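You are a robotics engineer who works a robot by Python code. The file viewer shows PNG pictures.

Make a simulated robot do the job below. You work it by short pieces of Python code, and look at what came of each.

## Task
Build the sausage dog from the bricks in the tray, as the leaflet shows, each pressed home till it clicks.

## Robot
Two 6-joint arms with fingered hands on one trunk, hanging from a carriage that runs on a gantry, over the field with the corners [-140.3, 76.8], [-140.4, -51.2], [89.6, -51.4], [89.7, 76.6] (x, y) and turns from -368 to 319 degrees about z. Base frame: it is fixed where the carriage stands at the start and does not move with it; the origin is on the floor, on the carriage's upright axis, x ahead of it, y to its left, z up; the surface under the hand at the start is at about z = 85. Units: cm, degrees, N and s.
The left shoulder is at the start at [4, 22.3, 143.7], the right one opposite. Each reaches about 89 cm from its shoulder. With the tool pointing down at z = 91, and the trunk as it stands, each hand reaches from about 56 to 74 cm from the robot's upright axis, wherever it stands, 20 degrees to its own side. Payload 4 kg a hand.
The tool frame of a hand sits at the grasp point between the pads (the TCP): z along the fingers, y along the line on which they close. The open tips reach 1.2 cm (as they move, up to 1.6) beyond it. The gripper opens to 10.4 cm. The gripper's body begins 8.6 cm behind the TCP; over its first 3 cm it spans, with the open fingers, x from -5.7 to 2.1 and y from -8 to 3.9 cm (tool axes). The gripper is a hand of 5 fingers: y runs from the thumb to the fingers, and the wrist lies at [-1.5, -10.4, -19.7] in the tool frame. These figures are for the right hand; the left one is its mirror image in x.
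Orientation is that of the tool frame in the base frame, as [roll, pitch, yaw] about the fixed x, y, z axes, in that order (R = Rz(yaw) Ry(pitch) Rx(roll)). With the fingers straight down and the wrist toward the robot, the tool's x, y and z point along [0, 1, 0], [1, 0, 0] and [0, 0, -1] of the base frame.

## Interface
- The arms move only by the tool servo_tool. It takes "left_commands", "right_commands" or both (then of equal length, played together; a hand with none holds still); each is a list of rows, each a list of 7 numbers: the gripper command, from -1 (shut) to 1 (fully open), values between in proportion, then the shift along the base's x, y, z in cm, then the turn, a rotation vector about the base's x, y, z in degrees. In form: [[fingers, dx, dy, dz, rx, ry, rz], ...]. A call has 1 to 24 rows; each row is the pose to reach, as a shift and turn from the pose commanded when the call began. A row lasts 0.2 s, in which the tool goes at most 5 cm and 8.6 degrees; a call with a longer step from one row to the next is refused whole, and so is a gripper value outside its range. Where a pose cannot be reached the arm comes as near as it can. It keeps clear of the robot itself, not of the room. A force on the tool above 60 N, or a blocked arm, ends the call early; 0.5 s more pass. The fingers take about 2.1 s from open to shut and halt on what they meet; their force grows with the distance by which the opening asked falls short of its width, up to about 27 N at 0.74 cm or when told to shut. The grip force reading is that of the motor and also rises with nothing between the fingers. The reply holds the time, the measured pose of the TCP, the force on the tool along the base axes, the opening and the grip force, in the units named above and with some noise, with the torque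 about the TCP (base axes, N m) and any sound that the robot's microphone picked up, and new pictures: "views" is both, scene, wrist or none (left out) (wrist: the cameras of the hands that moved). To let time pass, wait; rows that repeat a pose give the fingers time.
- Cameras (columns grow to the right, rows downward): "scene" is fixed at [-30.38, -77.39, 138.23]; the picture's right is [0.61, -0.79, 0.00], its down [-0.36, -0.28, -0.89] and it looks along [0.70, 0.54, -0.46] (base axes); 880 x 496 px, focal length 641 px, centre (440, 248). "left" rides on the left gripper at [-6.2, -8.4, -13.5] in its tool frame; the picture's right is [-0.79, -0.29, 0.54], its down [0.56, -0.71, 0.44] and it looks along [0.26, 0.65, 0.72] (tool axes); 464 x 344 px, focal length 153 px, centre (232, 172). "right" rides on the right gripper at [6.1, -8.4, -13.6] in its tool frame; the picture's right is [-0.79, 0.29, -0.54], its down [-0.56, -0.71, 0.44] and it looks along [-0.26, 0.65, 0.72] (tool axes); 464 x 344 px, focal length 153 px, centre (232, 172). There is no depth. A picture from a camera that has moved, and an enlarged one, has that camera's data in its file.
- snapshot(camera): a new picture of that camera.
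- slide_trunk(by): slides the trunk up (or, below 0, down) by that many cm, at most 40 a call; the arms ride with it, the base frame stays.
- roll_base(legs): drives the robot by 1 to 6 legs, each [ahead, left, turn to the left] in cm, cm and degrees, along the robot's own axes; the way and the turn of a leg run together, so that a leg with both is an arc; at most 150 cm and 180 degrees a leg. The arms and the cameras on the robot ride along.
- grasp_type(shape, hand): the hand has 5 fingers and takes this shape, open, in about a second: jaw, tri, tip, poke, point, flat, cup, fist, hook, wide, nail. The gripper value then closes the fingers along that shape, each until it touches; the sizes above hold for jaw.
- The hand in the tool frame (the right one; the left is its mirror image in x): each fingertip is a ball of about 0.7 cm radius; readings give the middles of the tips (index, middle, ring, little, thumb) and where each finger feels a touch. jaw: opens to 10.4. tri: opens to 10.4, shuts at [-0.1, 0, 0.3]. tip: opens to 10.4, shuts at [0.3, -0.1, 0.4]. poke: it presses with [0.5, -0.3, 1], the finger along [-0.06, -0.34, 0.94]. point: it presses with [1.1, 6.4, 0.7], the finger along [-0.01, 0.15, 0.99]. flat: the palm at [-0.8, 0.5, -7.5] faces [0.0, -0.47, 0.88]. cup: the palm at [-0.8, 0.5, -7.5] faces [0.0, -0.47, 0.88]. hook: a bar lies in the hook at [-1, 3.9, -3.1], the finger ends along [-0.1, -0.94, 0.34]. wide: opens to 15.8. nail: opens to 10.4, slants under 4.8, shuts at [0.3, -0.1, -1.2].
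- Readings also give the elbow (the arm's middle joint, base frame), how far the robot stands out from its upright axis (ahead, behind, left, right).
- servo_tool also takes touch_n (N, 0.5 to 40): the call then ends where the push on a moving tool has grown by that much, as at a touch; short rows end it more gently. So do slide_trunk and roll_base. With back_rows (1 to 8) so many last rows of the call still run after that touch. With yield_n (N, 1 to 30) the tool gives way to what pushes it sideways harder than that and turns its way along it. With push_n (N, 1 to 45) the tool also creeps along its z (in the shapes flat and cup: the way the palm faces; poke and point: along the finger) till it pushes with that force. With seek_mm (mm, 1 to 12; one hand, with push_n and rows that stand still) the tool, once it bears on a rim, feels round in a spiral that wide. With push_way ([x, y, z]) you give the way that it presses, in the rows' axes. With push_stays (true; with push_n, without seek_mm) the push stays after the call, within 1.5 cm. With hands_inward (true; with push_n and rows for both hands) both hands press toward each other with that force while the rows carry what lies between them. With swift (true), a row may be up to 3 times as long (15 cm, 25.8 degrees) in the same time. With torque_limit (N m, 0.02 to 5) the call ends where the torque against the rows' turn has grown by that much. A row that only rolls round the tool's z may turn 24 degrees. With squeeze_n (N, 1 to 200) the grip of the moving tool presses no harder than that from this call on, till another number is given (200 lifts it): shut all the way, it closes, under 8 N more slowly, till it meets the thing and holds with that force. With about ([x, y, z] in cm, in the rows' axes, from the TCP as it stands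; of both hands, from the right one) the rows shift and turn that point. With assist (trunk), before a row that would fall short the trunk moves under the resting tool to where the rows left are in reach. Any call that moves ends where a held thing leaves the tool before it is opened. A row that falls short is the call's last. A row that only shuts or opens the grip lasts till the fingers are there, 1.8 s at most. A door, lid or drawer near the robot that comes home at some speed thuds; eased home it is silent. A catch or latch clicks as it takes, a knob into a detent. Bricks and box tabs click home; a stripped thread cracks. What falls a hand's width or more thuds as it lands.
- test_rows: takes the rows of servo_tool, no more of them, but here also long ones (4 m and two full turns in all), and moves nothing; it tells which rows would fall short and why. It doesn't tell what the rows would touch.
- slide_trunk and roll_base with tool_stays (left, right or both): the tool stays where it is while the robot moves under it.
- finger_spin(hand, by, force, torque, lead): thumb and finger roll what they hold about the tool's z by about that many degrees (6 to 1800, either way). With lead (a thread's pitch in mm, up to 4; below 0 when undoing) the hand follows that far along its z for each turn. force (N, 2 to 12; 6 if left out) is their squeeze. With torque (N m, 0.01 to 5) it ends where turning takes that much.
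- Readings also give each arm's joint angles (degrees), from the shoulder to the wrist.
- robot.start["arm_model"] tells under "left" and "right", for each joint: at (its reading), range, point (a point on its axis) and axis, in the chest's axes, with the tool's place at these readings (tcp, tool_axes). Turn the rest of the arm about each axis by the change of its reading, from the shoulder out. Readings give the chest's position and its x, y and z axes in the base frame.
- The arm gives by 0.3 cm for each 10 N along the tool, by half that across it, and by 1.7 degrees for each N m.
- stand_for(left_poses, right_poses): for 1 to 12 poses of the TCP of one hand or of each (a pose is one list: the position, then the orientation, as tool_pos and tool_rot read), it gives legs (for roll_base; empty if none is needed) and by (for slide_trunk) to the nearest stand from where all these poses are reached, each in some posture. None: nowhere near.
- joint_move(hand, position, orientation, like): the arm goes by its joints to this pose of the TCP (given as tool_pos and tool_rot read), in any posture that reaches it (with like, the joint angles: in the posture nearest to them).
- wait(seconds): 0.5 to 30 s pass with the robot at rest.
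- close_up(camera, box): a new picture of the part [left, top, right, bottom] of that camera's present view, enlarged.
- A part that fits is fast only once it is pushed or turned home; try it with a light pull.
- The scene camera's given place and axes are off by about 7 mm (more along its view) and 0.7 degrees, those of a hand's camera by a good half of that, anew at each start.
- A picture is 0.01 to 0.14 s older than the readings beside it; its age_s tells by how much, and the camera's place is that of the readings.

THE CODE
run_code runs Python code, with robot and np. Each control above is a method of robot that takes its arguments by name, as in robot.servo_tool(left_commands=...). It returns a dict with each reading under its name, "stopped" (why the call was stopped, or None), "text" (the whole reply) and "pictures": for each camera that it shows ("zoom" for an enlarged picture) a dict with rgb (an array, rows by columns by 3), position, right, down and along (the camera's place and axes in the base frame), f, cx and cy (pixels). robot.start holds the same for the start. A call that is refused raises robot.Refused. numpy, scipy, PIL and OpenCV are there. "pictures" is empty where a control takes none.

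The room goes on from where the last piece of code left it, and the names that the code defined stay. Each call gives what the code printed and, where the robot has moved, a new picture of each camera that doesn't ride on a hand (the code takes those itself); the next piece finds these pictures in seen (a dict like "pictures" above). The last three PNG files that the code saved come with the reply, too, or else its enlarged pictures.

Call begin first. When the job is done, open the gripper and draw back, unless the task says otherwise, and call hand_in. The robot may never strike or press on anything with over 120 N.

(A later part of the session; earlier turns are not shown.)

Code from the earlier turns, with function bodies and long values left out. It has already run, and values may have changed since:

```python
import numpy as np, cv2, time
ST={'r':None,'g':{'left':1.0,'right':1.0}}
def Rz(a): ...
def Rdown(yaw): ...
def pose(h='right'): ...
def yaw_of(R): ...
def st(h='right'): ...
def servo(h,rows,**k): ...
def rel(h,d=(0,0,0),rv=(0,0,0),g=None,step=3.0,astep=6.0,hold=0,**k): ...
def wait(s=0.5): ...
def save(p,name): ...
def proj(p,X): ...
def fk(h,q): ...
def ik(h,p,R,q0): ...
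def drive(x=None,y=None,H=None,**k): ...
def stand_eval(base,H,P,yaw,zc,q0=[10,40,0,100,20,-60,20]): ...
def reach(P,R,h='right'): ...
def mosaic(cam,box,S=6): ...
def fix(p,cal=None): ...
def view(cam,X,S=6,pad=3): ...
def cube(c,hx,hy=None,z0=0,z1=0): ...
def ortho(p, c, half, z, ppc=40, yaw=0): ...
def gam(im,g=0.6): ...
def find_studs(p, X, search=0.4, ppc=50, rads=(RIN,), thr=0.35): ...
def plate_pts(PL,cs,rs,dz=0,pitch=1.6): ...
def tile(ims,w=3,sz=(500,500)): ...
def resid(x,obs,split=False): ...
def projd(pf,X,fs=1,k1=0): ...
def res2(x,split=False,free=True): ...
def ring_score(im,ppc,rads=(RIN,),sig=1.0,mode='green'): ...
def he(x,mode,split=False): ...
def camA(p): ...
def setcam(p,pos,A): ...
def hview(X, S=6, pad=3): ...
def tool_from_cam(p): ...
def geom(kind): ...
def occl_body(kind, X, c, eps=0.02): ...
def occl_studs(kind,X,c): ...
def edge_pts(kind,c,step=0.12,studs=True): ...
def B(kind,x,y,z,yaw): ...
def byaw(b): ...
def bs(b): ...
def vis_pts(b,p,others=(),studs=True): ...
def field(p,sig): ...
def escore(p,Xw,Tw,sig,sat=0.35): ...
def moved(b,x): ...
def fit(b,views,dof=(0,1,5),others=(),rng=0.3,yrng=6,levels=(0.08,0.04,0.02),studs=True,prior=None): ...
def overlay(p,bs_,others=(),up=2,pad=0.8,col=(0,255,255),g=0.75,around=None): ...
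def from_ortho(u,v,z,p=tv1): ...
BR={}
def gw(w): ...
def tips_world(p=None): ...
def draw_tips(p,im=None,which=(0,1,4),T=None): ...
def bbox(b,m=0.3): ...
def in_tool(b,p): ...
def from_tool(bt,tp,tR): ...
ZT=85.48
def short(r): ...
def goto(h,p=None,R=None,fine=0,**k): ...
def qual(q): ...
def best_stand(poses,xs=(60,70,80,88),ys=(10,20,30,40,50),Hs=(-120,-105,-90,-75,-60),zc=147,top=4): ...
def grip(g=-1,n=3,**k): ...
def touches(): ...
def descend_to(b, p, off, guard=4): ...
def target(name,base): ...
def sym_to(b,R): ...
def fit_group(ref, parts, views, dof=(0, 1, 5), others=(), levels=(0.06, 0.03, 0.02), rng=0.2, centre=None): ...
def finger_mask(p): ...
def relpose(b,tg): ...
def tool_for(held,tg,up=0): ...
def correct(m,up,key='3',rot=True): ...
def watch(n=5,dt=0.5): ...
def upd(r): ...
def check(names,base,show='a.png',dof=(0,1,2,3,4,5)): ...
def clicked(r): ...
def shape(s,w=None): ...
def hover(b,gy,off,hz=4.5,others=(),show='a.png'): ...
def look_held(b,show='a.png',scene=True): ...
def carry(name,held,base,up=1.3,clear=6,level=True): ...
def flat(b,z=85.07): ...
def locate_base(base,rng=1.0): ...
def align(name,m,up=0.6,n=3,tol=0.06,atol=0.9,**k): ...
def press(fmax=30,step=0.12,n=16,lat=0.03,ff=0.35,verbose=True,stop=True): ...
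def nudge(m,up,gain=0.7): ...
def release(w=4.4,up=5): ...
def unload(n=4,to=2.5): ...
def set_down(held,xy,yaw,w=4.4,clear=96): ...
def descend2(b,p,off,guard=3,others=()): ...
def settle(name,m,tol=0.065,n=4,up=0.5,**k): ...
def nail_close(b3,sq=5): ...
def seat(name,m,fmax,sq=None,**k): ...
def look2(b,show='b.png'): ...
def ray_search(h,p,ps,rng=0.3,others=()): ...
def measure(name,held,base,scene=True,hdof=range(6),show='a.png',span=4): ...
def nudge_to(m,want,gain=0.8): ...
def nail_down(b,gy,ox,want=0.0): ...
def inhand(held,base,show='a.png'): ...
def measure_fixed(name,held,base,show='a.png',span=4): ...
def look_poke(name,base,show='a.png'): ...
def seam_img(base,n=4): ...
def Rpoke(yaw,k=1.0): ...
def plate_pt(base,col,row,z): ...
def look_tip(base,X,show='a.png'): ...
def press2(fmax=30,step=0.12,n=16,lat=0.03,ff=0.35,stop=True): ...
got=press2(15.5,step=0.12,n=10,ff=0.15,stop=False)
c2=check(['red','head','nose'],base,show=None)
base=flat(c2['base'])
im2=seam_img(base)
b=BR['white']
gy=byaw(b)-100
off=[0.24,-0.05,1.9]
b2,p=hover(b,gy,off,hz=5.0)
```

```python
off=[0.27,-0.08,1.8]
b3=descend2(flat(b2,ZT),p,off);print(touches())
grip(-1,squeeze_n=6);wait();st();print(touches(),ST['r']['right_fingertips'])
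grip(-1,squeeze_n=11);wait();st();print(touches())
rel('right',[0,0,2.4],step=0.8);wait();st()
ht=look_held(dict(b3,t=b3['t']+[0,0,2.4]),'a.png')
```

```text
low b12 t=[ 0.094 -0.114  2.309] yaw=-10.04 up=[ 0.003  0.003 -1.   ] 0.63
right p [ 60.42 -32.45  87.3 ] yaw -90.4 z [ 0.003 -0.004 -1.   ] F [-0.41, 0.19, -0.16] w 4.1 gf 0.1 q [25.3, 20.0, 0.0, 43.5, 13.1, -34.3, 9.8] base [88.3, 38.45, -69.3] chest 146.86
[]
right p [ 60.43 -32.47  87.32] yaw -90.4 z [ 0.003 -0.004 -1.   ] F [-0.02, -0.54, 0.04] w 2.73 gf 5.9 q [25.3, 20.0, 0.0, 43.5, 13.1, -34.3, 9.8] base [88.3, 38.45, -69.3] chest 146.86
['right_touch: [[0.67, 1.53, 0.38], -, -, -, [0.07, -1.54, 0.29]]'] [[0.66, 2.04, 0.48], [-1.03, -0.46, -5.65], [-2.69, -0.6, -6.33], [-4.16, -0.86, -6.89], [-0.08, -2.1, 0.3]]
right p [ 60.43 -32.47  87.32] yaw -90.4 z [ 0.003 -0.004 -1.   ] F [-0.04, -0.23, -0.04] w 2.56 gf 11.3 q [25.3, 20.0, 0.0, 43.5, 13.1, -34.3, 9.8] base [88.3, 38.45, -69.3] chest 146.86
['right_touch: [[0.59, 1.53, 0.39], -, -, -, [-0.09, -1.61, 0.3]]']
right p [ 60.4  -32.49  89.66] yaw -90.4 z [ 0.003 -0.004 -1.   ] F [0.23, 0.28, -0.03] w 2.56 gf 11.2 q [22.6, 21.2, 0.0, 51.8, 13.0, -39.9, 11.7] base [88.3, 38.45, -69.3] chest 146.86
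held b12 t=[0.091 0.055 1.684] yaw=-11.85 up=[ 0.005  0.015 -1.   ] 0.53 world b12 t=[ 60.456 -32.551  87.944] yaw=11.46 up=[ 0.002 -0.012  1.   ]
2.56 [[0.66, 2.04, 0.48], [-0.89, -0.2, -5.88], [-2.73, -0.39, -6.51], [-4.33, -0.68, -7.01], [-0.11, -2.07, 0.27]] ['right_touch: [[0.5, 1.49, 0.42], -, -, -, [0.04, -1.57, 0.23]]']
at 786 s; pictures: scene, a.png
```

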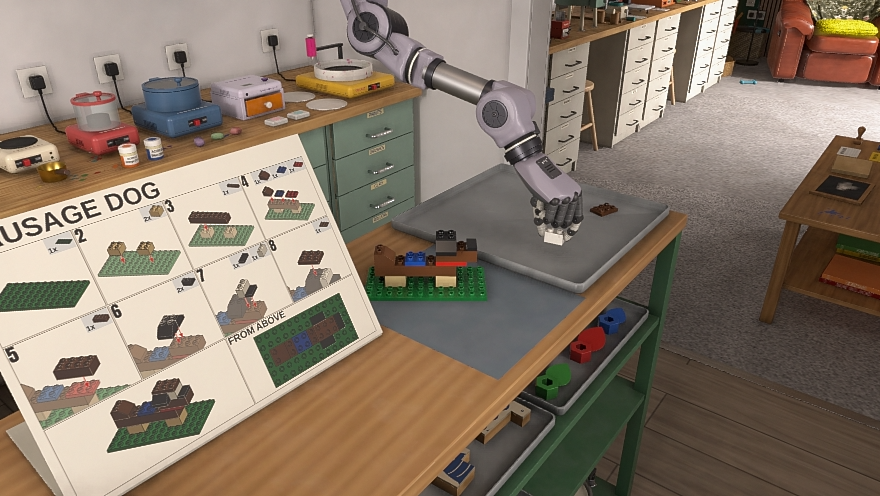

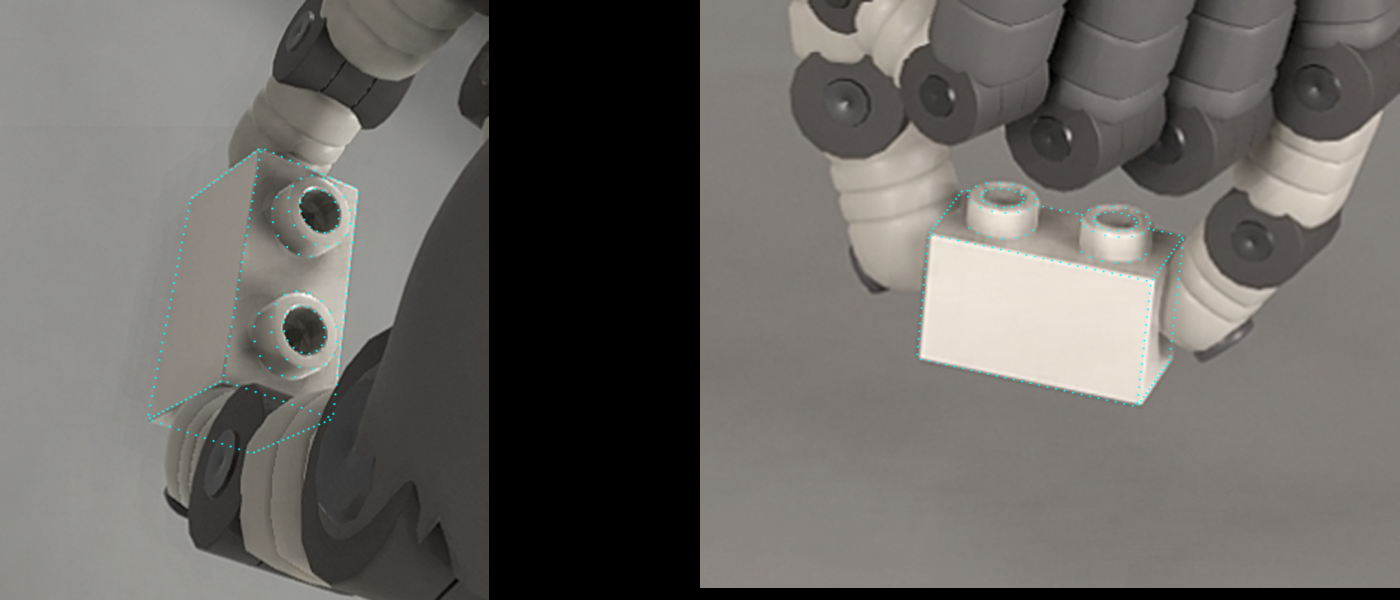

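```python
goto('right',[pose()[0][0],pose()[0][1],101],step=2);goto('right',[50,-27,101],Rdown(-150));wait()
base=flat(locate_base(base,0.4)) if False else base
tg=target('white',base);P,R=tool_for(ht,tg,2.7);P=P+0.3*tg['R'][:,0];print(P,yaw_of(R),reach(P,R))
goto('right',[P[0],P[1],101],R);goto('right',P,R,fine=1,step=1.0,touch_n=3);wait();st()
m=measure('white',ht,base)
```

```text
[ 43.05  -25.681  96.493] -154.4331011993671 (array([ 12.,  33.,   0.,  66.,  -6., -73.,  81.]), 0.0, 42, array([ 54.,  12., 119.]), array([ 52., -20., 116.]))
right p [ 43.   -25.57  96.52] yaw -154.4 z [-0.016 -0.008 -1.   ] F [0.2, 0.15, -0.27] w 2.6 gf 10.9 q [12.3, 32.7, 0.0, 66.0, -5.7, -72.7, 80.9] base [88.3, 38.45, -69.3] chest 146.86
base [ 39.378 -21.016  85.061] -52.65 0.70 | held b12 t=[ 0.191 -0.046  1.549] yaw=-10.70 up=[ 0.005  0.025 -1.   ] 0.71 
   hand OFFSET [0.387 0.111 2.81 ] ROT [ 0.447  0.295 -1.03 ]
   both OFFSET [0.372 0.113 2.811] ROT [ 0.603  0.702 -1.289] 0.66
at 796 s; pictures: scene, a.png
```

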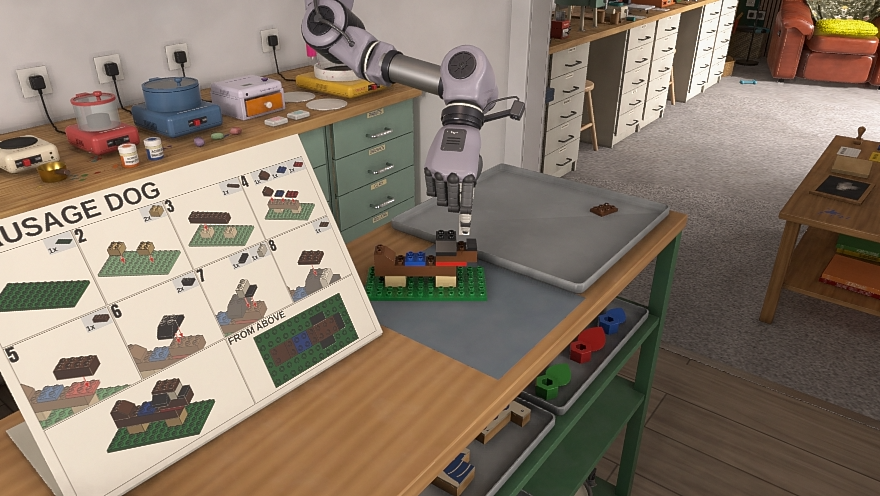

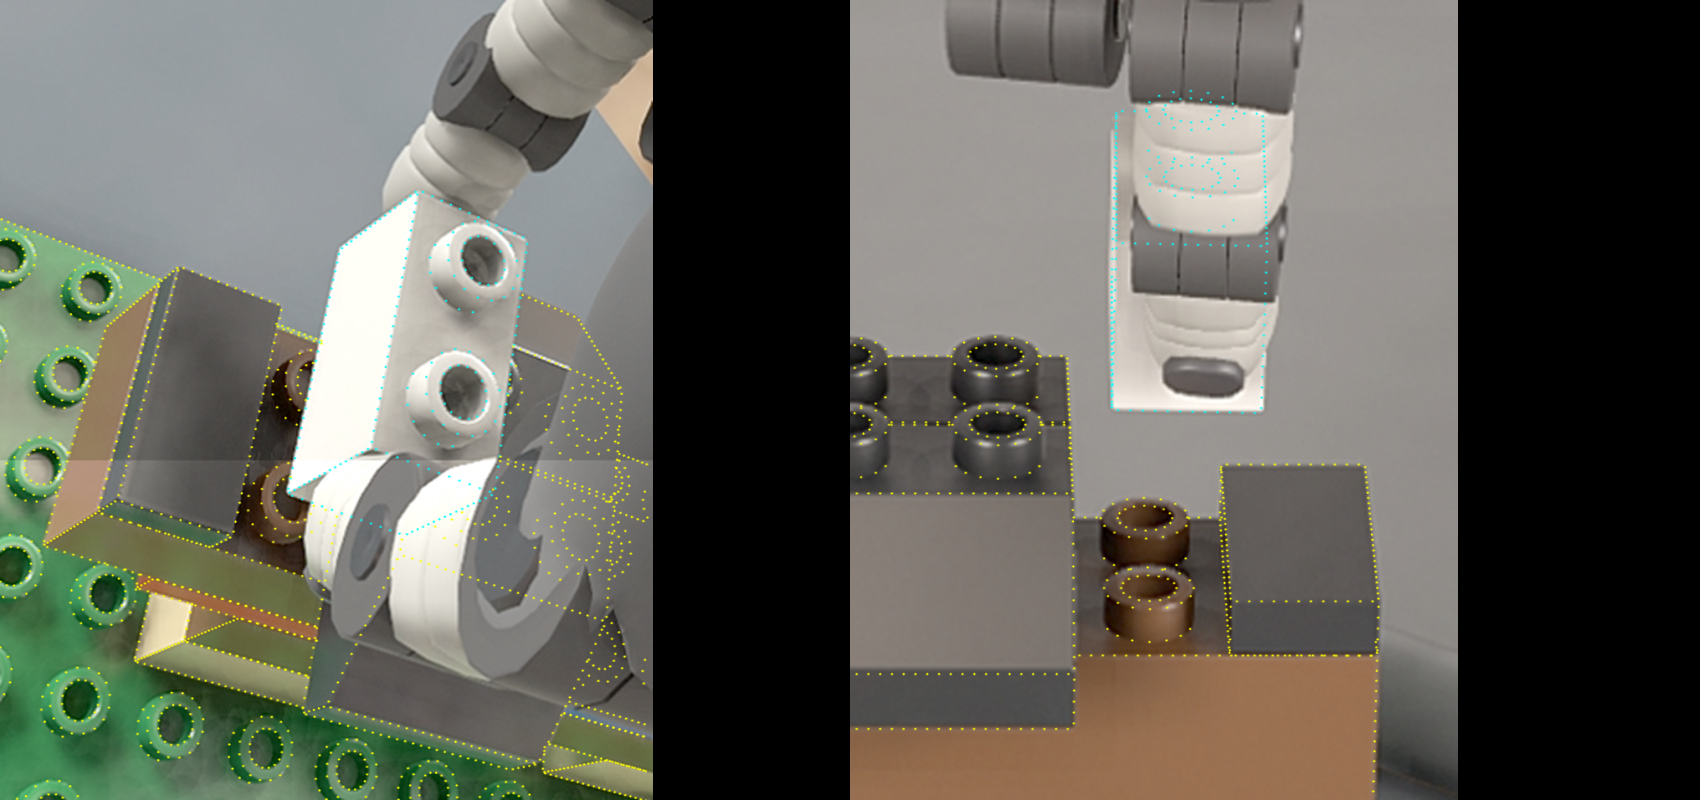

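```python
nudge_to(m,[0.25,0,0.9]);wait();st();m=measure('white',m['held'],m['base'],show=None)
for i in range(4):
    nudge_to(m,[0.01,0,0.85],0.7);wait();st();m=measure('white',m['held'],m['base'])
    if np.abs(m['d3'][:2]).max()<0.04 and np.abs(m['rv3']).max()<0.9:break
```

```text
right p [ 42.98 -25.6   94.62] yaw -153.0 z [-0.011 -0.025 -1.   ] F [0.06, 0.02, 0.0] w 2.6 gf 10.7 q [11.9, 31.7, 0.0, 63.1, -6.8, -68.1, 81.4] base [88.3, 38.45, -69.3] chest 146.86
base [ 39.394 -21.147  85.153] -52.53 0.72 | held b12 t=[ 0.206 -0.063  1.522] yaw=-10.53 up=[ 0.004  0.03  -1.   ] 0.76 
   hand OFFSET [0.41  0.148 0.928] ROT [ 0.226 -0.569  0.114]
   both OFFSET [0.426 0.162 0.956] ROT [ 0.239 -0.627  0.081] 0.71
right p [ 42.78 -25.39  94.43] yaw -153.0 z [-0.022 -0.021 -1.   ] F [-0.18, -0.08, -0.17] w 2.6 gf 10.8 q [11.8, 31.7, 0.0, 62.6, -7.5, -67.7, 81.5] base [88.3, 38.45, -69.3] chest 146.86
base [ 39.463 -21.028  85.154] -52.60 0.72 | held b12 t=[ 0.177 -0.012  1.596] yaw=-10.70 up=[ 0.002  0.023 -1.   ] 0.75 
   hand OFFSET [ 0.065 -0.113  0.744] ROT [-0.652 -0.048  0.279]
   both OFFSET [ 0.107 -0.047  0.839] ROT [-0.222  0.197 -0.106] 0.69
right p [ 42.79 -25.39  94.43] yaw -153.0 z [-0.022 -0.021 -1.   ] F [0.51, 0.24, -0.25] w 2.6 gf 11.1 q [11.8, 31.7, 0.0, 62.6, -7.5, -67.7, 81.5] base [88.3, 38.45, -69.3] chest 146.86
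base [ 39.462 -21.026  85.157] -52.60 0.71 | held b12 t=[ 0.191 -0.035  1.568] yaw=-10.48 up=[ 0.001  0.026 -1.   ] 0.74 
   hand OFFSET [ 0.087 -0.084  0.769] ROT [-0.541 -0.193  0.069]
   both OFFSET [ 0.12  -0.047  0.828] ROT [-0.411 -0.247 -0.218] 0.69
right p [ 42.67 -25.19  94.6 ] yaw -153.0 z [-0.022 -0.021 -1.   ] F [0.13, -0.47, 0.29] w 2.57 gf 11.0 q [11.2, 31.9, 0.0, 63.5, -7.2, -68.1, 81.7] base [88.3, 38.45, -69.3] chest 146.86
base [ 39.383 -20.981  85.169] -52.46 0.72 | held b12 t=[ 0.156 -0.042  1.56 ] yaw=-11.66 up=[ 0.003  0.025 -1.   ] 0.76 
   hand OFFSET [0.015 0.012 0.88 ] ROT [-0.601 -0.051  1.091]
   both OFFSET [0.05  0.035 0.927] ROT [-0.726 -0.394  0.879] 0.70
right p [ 42.7  -25.32  94.37] yaw -154.1 z [-0.016 -0.004 -1.   ] F [-0.06, -0.06, -0.03] w 2.58 gf 11.4 q [12.5, 31.6, 0.0, 62.0, -6.8, -69.0, 81.3] base [88.3, 38.45, -69.3] chest 146.86
base [ 39.34  -20.933  85.115] -52.39 0.72 | held b12 t=[ 0.189 -0.068  1.541] yaw=-10.60 up=[ 0.006  0.03  -1.   ] 0.74 
   hand OFFSET [0.134 0.057 0.732] ROT [ 0.813  0.456 -1.073]
   both OFFSET [0.14  0.065 0.756] ROT [ 0.627  0.641 -1.127] 0.70
at 802 s; pictures: scene, a.png
```

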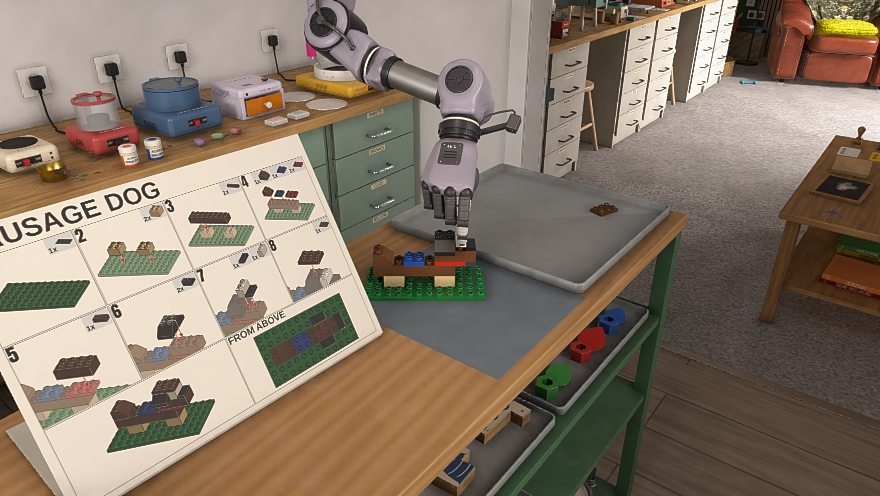

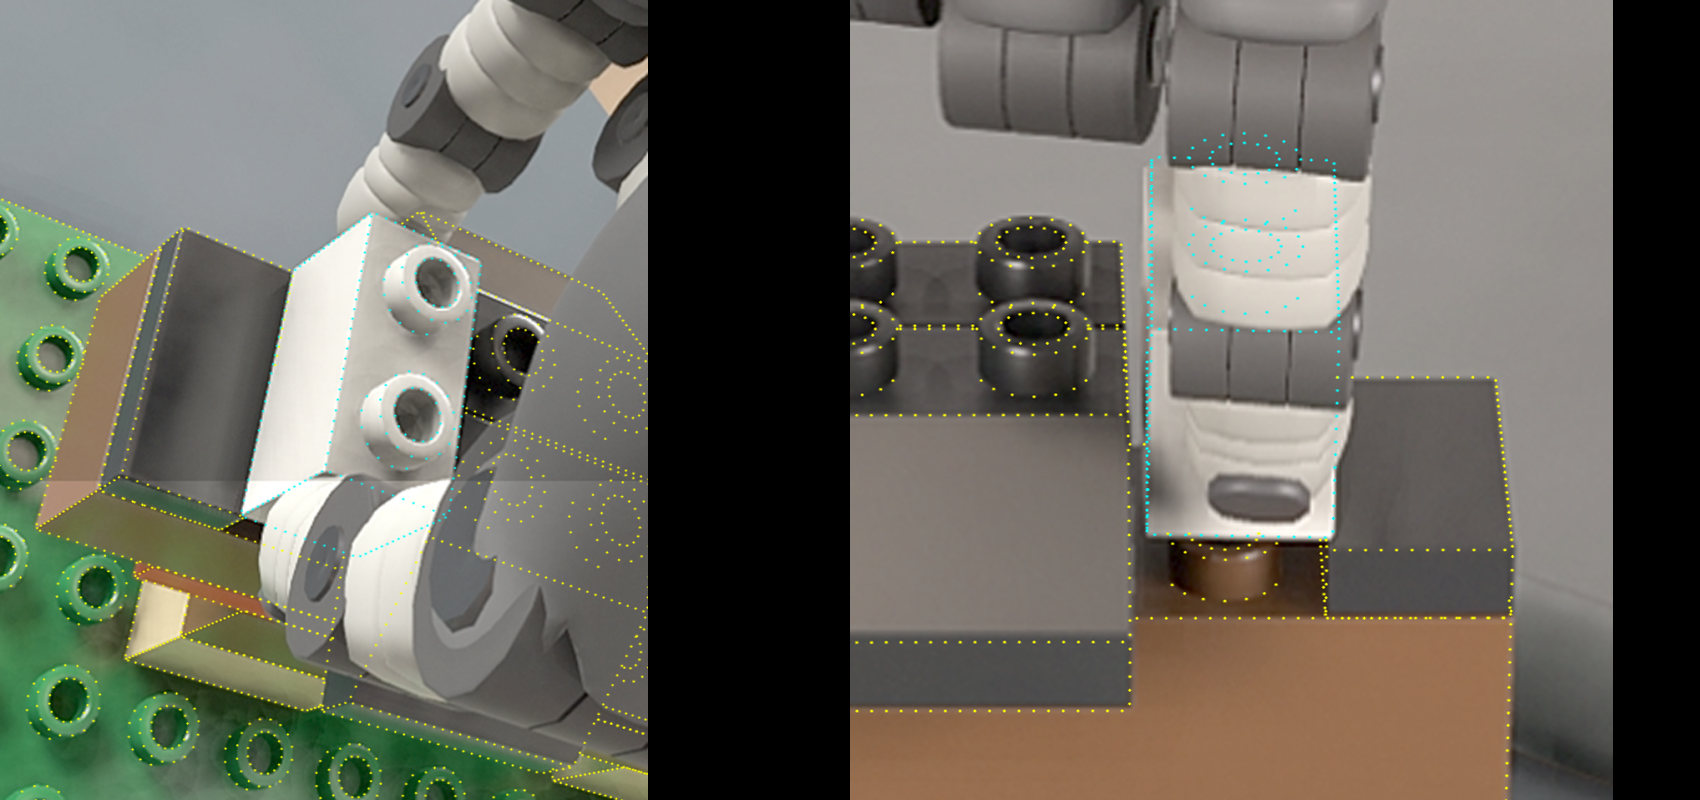

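```python
def nudge2(m,want,gain=0.7,rgain=0.6):
    d=(m['d3']-np.array(want))*gain;return correct(dict(m,d3=d,rv3=m['rv3']*rgain),0,rot=np.abs(m['rv3']).max()>0.6)
for i in range(5):
    nudge2(m,[0.0,0,0.78]);wait();st();m=measure('white',m['held'],m['base'])
    if np.abs(m['d3'][:2]).max()<0.045 and np.abs(m['rv3']).max()<1.0:break
```

```text
right p [ 42.51 -25.29  94.53] yaw -153.6 z [-0.023 -0.009 -1.   ] F [-0.26, 0.11, -0.28] w 2.58 gf 10.9 q [12.0, 31.8, 0.0, 62.5, -7.0, -68.6, 81.3] base [88.3, 38.45, -69.3] chest 146.86
base [ 39.344 -20.921  85.078] -52.42 0.72 | held b12 t=[0.155 0.01  1.638] yaw=-10.93 up=[ 0.002  0.018 -1.   ] 0.74 
   hand OFFSET [-0.019 -0.148  0.744] ROT [-0.414  0.466 -0.269]
   both OFFSET [ 0.042 -0.054  0.871] ROT [ 0.363  0.666 -0.779] 0.69
right p [ 42.65 -25.33  94.41] yaw -153.1 z [-0.015 -0.02  -1.   ] F [0.18, 0.17, -0.34] w 2.58 gf 11.4 q [11.4, 32.0, 0.0, 63.1, -6.6, -68.0, 81.3] base [88.3, 38.45, -69.3] chest 146.86
base [ 39.275 -21.025  85.143] -52.38 0.72 | held b12 t=[ 0.195 -0.047  1.557] yaw=-10.52 up=[-0.002  0.021 -1.   ] 0.74 
   hand OFFSET [0.072 0.013 0.724] ROT [-0.343 -0.288 -0.166]
   both OFFSET [0.091 0.027 0.745] ROT [-0.259 -0.479 -0.281] 0.70
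right p [ 42.5  -25.25  94.59] yaw -153.1 z [-0.015 -0.02  -1.   ] F [0.16, -0.08, 0.17] w 2.58 gf 11.3 q [11.6, 32.0, 0.0, 62.8, -6.6, -67.9, 81.3] base [88.3, 38.45, -69.3] chest 146.86
base [ 39.274 -20.86   85.231] -52.39 0.72 | held b12 t=[ 0.171 -0.024  1.608] yaw=-10.66 up=[ 0.001  0.024 -1.   ] 0.75 
   hand OFFSET [ 0.044 -0.111  0.668] ROT [-0.146 -0.184 -0.02 ]
   both OFFSET [ 0.092 -0.051  0.753] ROT [ 0.31  -0.227 -0.435] 0.68
right p [ 42.43 -25.3   94.64] yaw -153.1 z [-0.015 -0.02  -1.   ] F [0.49, 0.08, 0.01] w 2.58 gf 10.8 q [11.1, 32.3, 0.0, 63.4, -6.3, -68.1, 81.3] base [88.3, 38.45, -69.3] chest 146.86
base [ 39.262 -20.96   85.161] -52.39 0.72 | held b12 t=[ 0.191 -0.044  1.576] yaw=-10.51 up=[-0.002  0.025 -1.   ] 0.75 
   hand OFFSET [-0.019 -0.093  0.795] ROT [-0.094 -0.37  -0.118]
   both OFFSET [-0.011 -0.114  0.797] ROT [-0.679 -0.757 -0.141] 0.71
right p [ 42.57 -25.13  94.51] yaw -153.1 z [-0.015 -0.02  -1.   ] F [0.01, -0.19, -0.27] w 2.58 gf 11.0 q [11.1, 32.1, 0.0, 63.5, -6.4, -68.2, 81.4] base [88.3, 38.45, -69.3] chest 146.86
base [ 39.229 -20.777  85.111] -52.38 0.72 | held b12 t=[ 0.193 -0.05   1.565] yaw=-10.46 up=[-0.002  0.023 -1.   ] 0.74 
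   hand OFFSET [0.089 0.033 0.789] ROT [-0.18  -0.284 -0.202]
   both OFFSET [0.105 0.073 0.839] ROT [ 0.182  0.016 -0.567] 0.69
at 808 s; pictures: scene, a.png
```

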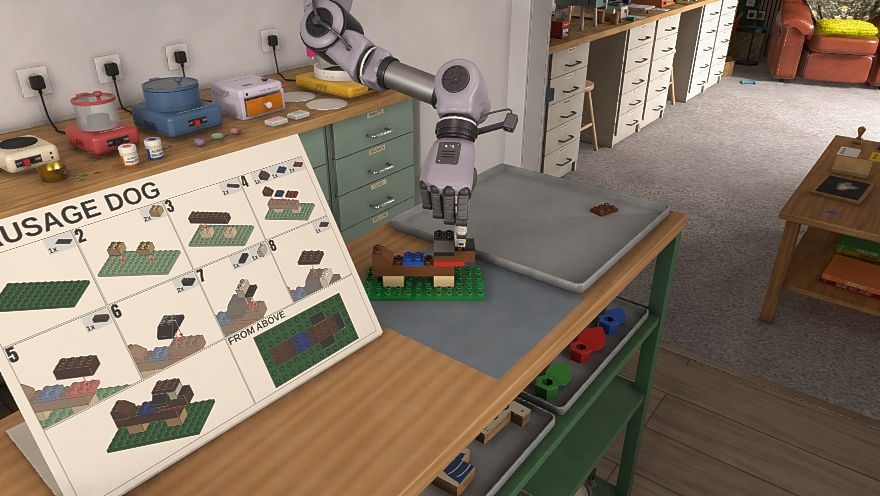

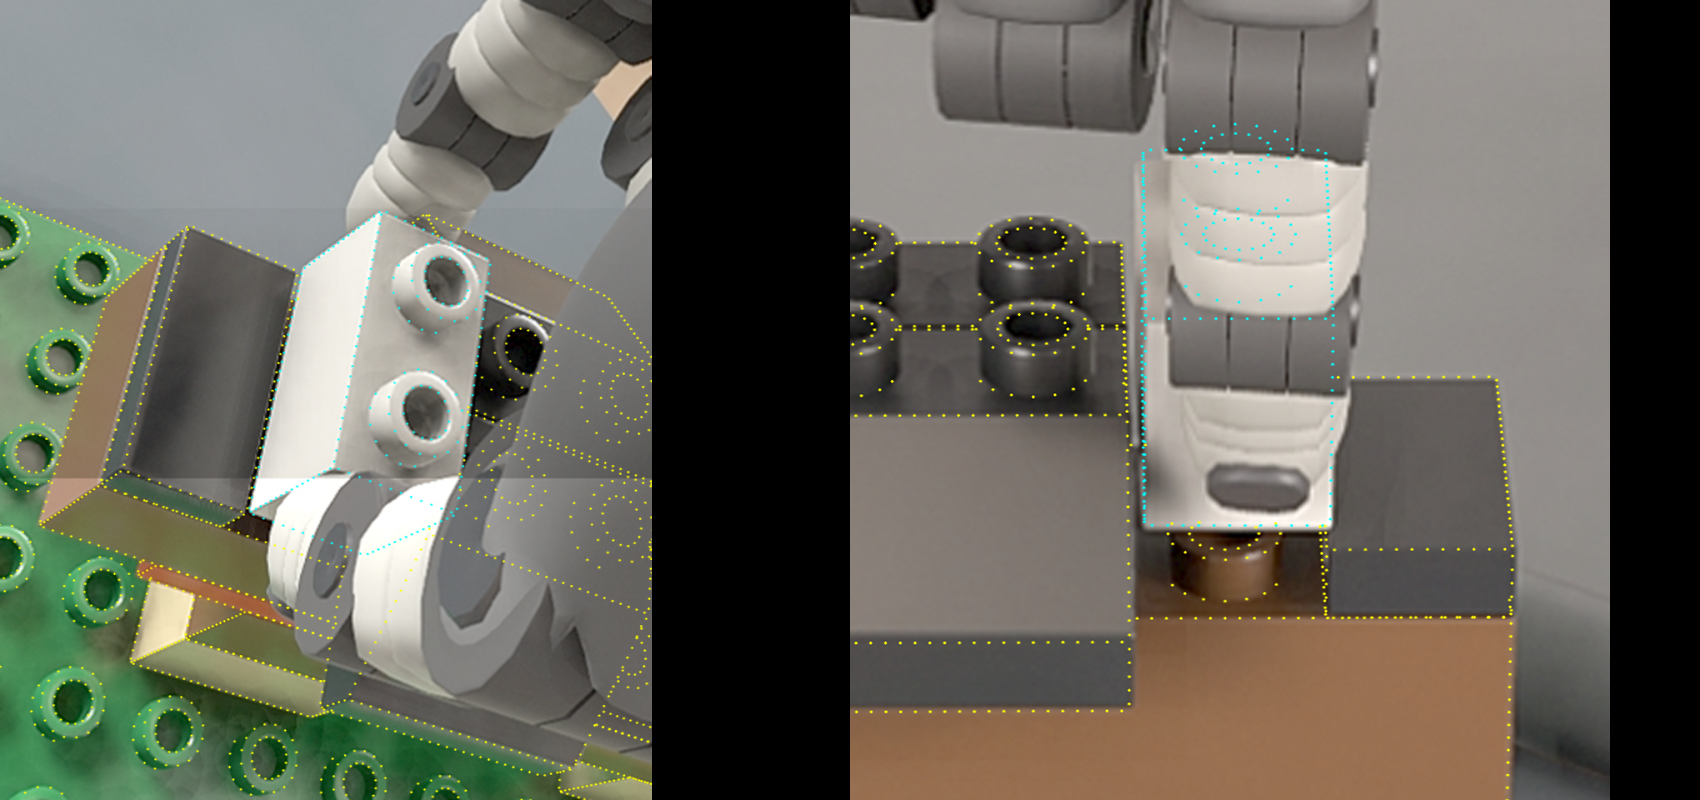

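```python
A=Rz(byaw(m['tg']));g=ST['g']['right']
d1=A@np.array([-0.12,-0.04,0]);rows=[[g,*(d1*0.6),0,0,0],[g,*(d1*1.0+[0,0,-0.05]),0,0,0],[g,*(d1*1.1+[0,0,-0.14]),0,0,0],[g,*(d1*1.15+[0,0,-0.23]),0,0,0],[g,*(d1*1.1+[0,0,-0.32]),0,0,0],[g,*(d1*1.0+[0,0,-0.34]),0,0,0]]
servo('right',rows,touch_n=2);wait();st();m=measure('white',m['held'],m['base'])
```

```text
right p [ 42.25 -25.03  94.21] yaw -153.1 z [-0.015 -0.02  -1.   ] F [-0.02, -0.14, -0.11] w 2.58 gf 11.0 q [11.0, 32.1, 0.0, 62.8, -6.5, -67.5, 81.5] base [88.3, 38.45, -69.3] chest 146.86
base [ 39.097 -20.754  85.138] -52.44 0.72 | held b12 t=[0.106 0.076 1.707] yaw=-10.86 up=[ 0.016  0.006 -1.   ] 0.75 
   hand OFFSET [-0.117 -0.162  0.32 ] ROT [-0.993  0.867  0.22 ]
   both OFFSET [-0.007 -0.025  0.498] ROT [ 0.083  0.381 -0.201] 0.67
at 810 s; pictures: scene, a.png
```

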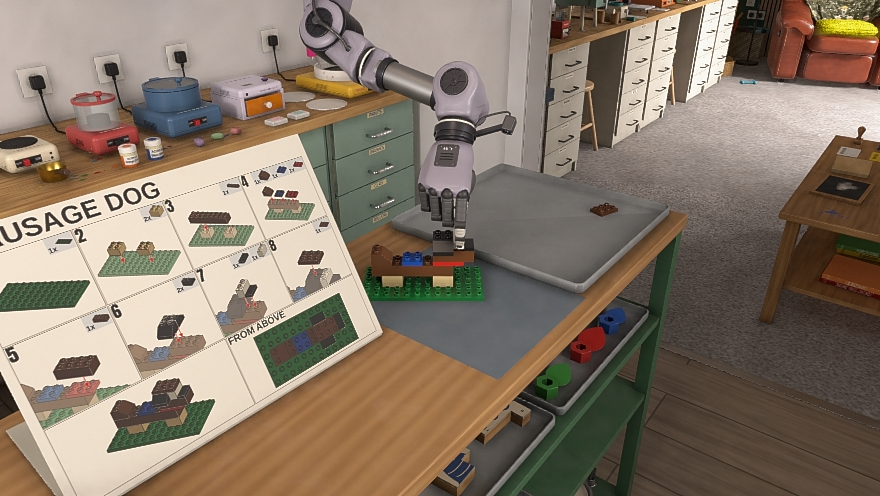

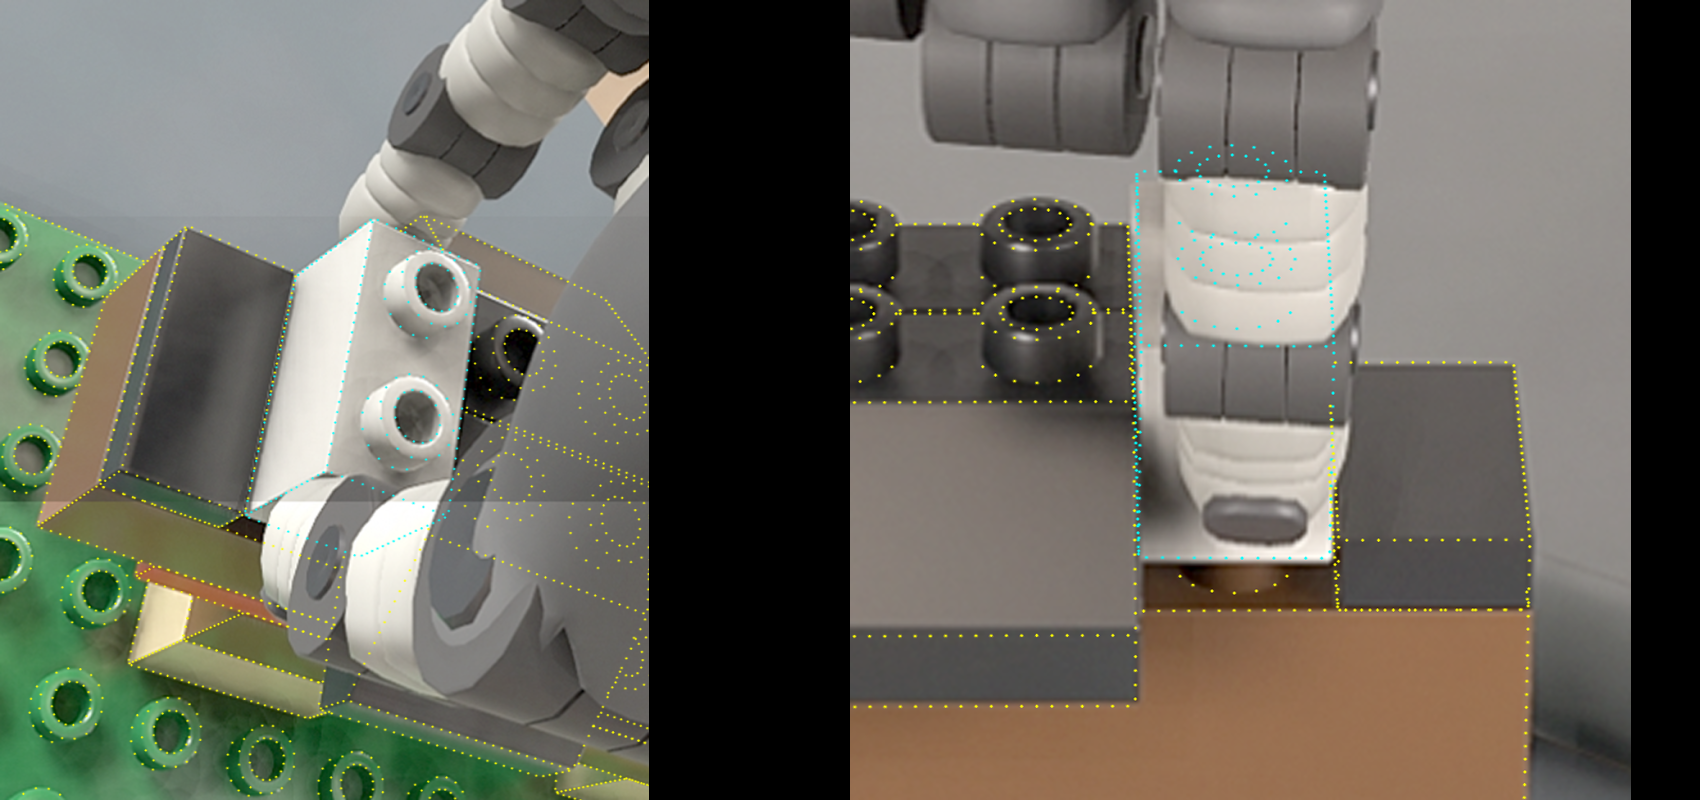

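```python
hw=dict(m['held'],t=np.array([0.185,-0.04,1.57]))
got=press(2.3,step=0.08,n=7,ff=0);print(got,touches());m=measure('white',hw,m['base'])
```

```text
[42.38, -25.04, 94.14] [-0.34  0.07  1.71] 2.58
   [42.33, -25.0, 94.13] [ 0.11 -0.12  2.46] 2.58
False ['right_touch: [[0.55, 1.54, 0.37], -, -, -, [0.09, -1.53, 0.3]]']
base [ 39.131 -20.668  85.152] -52.47 0.71 | held b12 t=[ 0.209 -0.095  1.507] yaw=-10.08 up=[ 0.004  0.041 -0.999] 0.72 
   hand OFFSET [ 0.059 -0.041  0.462] ROT [ 0.83  -0.281 -0.52 ]
   both OFFSET [ 0.055 -0.043  0.462] ROT [ 0.758 -0.174 -0.789] 0.65
at 812 s; pictures: scene, a.png
```

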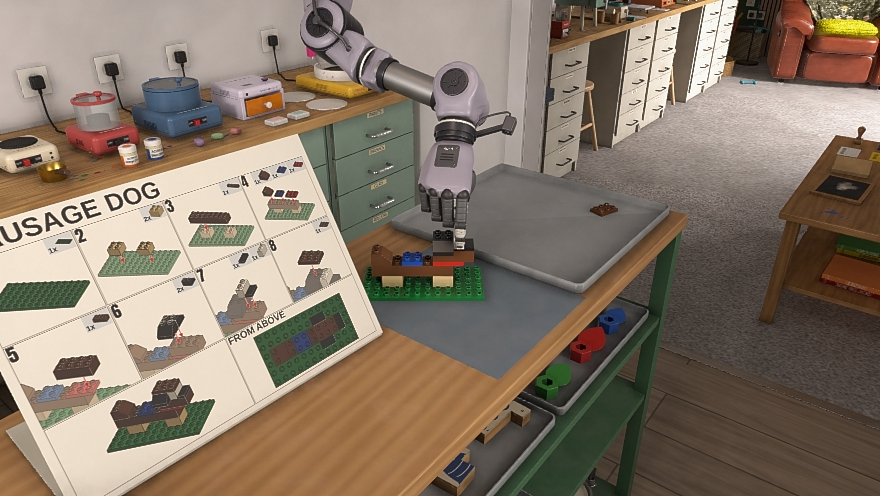

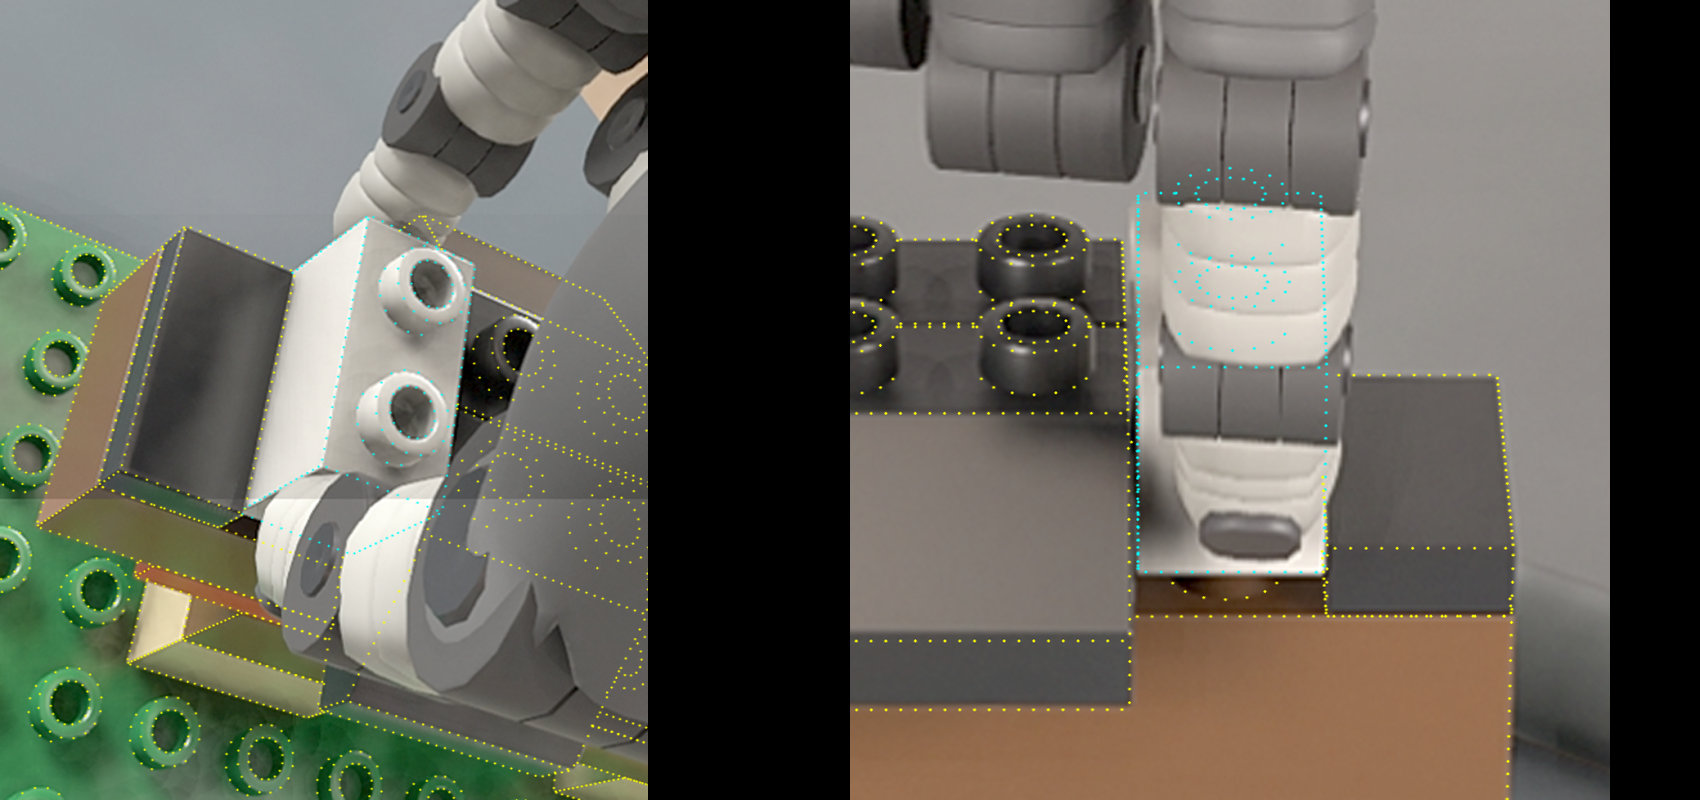

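```python
A=Rz(byaw(m['tg']));rel('right',[0,0,0.13],hold=2);st()
rel('right',A@np.array([-0.01,0.11,0]),hold=2);st()
got=press(2.3,step=0.08,n=7,ff=0);print(got,touches());m=measure('white',hw,m['base'])
```

```text
right p [ 42.41 -25.11  94.11] yaw -153.1 z [-0.016 -0.016 -1.   ] F [0.17, -0.18, 0.13] w 2.58 gf 11.1 q [11.0, 32.0, 0.0, 62.8, -6.6, -67.5, 81.6] base [88.3, 38.45, -69.3] chest 146.86
right p [ 42.43 -24.9   94.12] yaw -153.1 z [-0.016 -0.016 -1.   ] F [-0.19, -0.34, -0.18] w 2.58 gf 11.0 q [10.9, 32.0, 0.0, 63.0, -6.6, -67.6, 81.7] base [88.3, 38.45, -69.3] chest 146.86
   [42.44, -24.9, 94.11] [-0.36 -0.01 -0.01] 2.58
   [42.55, -24.99, 93.99] [0.25 0.06 1.59] 2.58
   [42.57, -25.01, 93.94] [-0.09  0.15  2.64] 2.58
False ['right_touch: [[0.57, 1.57, 0.4], -, -, -, [0.09, -1.6, 0.28]]']
base [ 39.236 -20.722  85.125] -52.02 0.72 | held b12 t=[0.106 0.03  1.621] yaw=-10.66 up=[ 0.038  0.018 -0.999] 0.70 
   hand OFFSET [-0.025 -0.045  0.19 ] ROT [-0.07   1.978 -0.397]
   both OFFSET [0.06  0.054 0.325] ROT [ 0.428  1.632 -0.853] 0.65
at 816 s; pictures: scene, a.png
```

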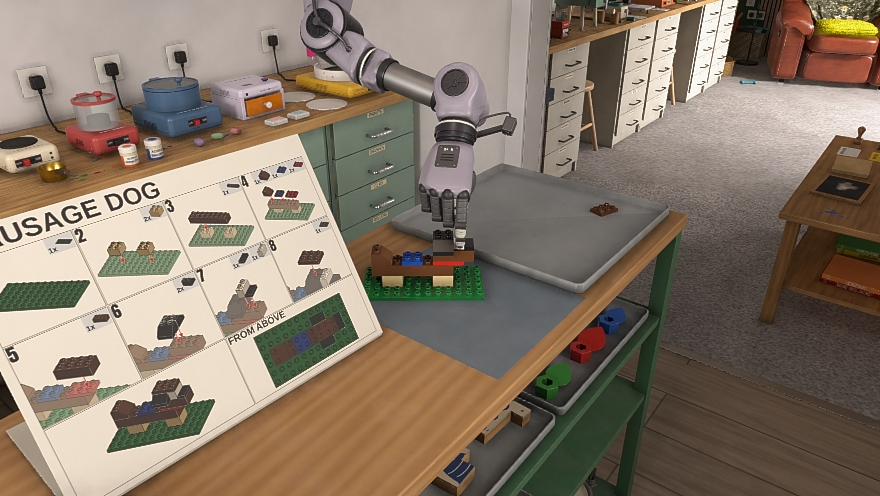

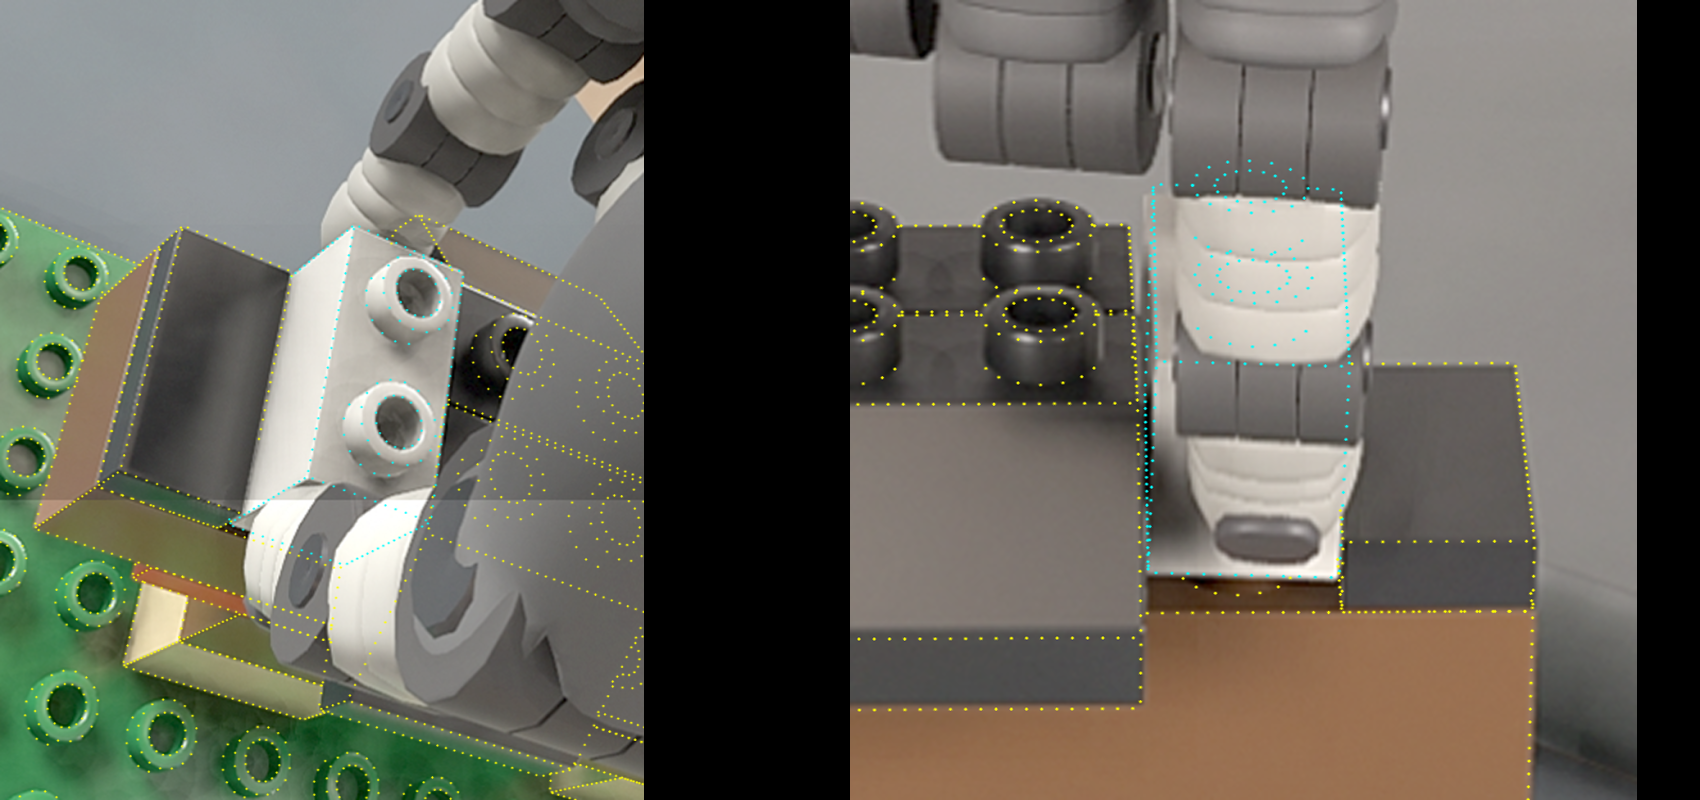

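```python
A=Rz(byaw(m['tg']));rel('right',A@np.array([-0.06,0,-0.03]),hold=3);st()
got=press2(7,step=0.08,n=10,ff=0.2);print(got,touches());m=measure('white',hw,m['base'])
```

```text
right p [ 42.54 -24.99  93.94] yaw -153.1 z [-0.015 -0.017 -1.   ] F [0.05, -0.75, 2.37] w 2.58 gf 10.9 q [10.9, 31.9, 0.0, 62.9, -6.7, -67.4, 81.8] base [88.3, 38.45, -69.3] chest 146.86
   [42.58, -25.01, 93.93] [ 1.42 -0.07  5.01] [0.7, 1.84, 0.4]
   [42.4, -24.97, 93.74] [ 1.27 -0.01  3.92] [0.7, 1.84, 0.4]
   [42.41, -24.97, 93.74] [0.96 0.33 3.75] [0.7, 1.84, 0.4]
   [42.44, -24.99, 93.72] [-0.12  0.18  3.96] [0.71, 2.03, 0.34]
   [42.49, -24.97, 93.67] [-1.22 -0.5   5.52] [0.71, 2.03, 0.34]
   [42.46, -24.96, 93.65] [-0.84 -0.13  5.55] [0.71, 2.03, 0.34]
  >> heard: click
   [42.57, -24.97, 93.42] [-0.16  0.24  7.72] [0.71, 2.03, 0.34]
True ['right_touch: [[0.66, 1.64, 0.43], -, -, -, [0.09, -1.59, 0.31]]']
base [ 39.189 -20.686  84.99 ] -51.96 0.72 | held b12 t=[ 0.158 -0.077  1.458] yaw=-11.00 up=[ 0.015  0.046 -0.999] 0.73 
   hand OFFSET [0.014 0.042 0.01 ] ROT [ 1.183  0.236 -0.064]
   both OFFSET [0.061 0.065 0.052] ROT [ 1.225 -0.448 -0.903] 0.70
at 823 s; pictures: scene, a.png
```

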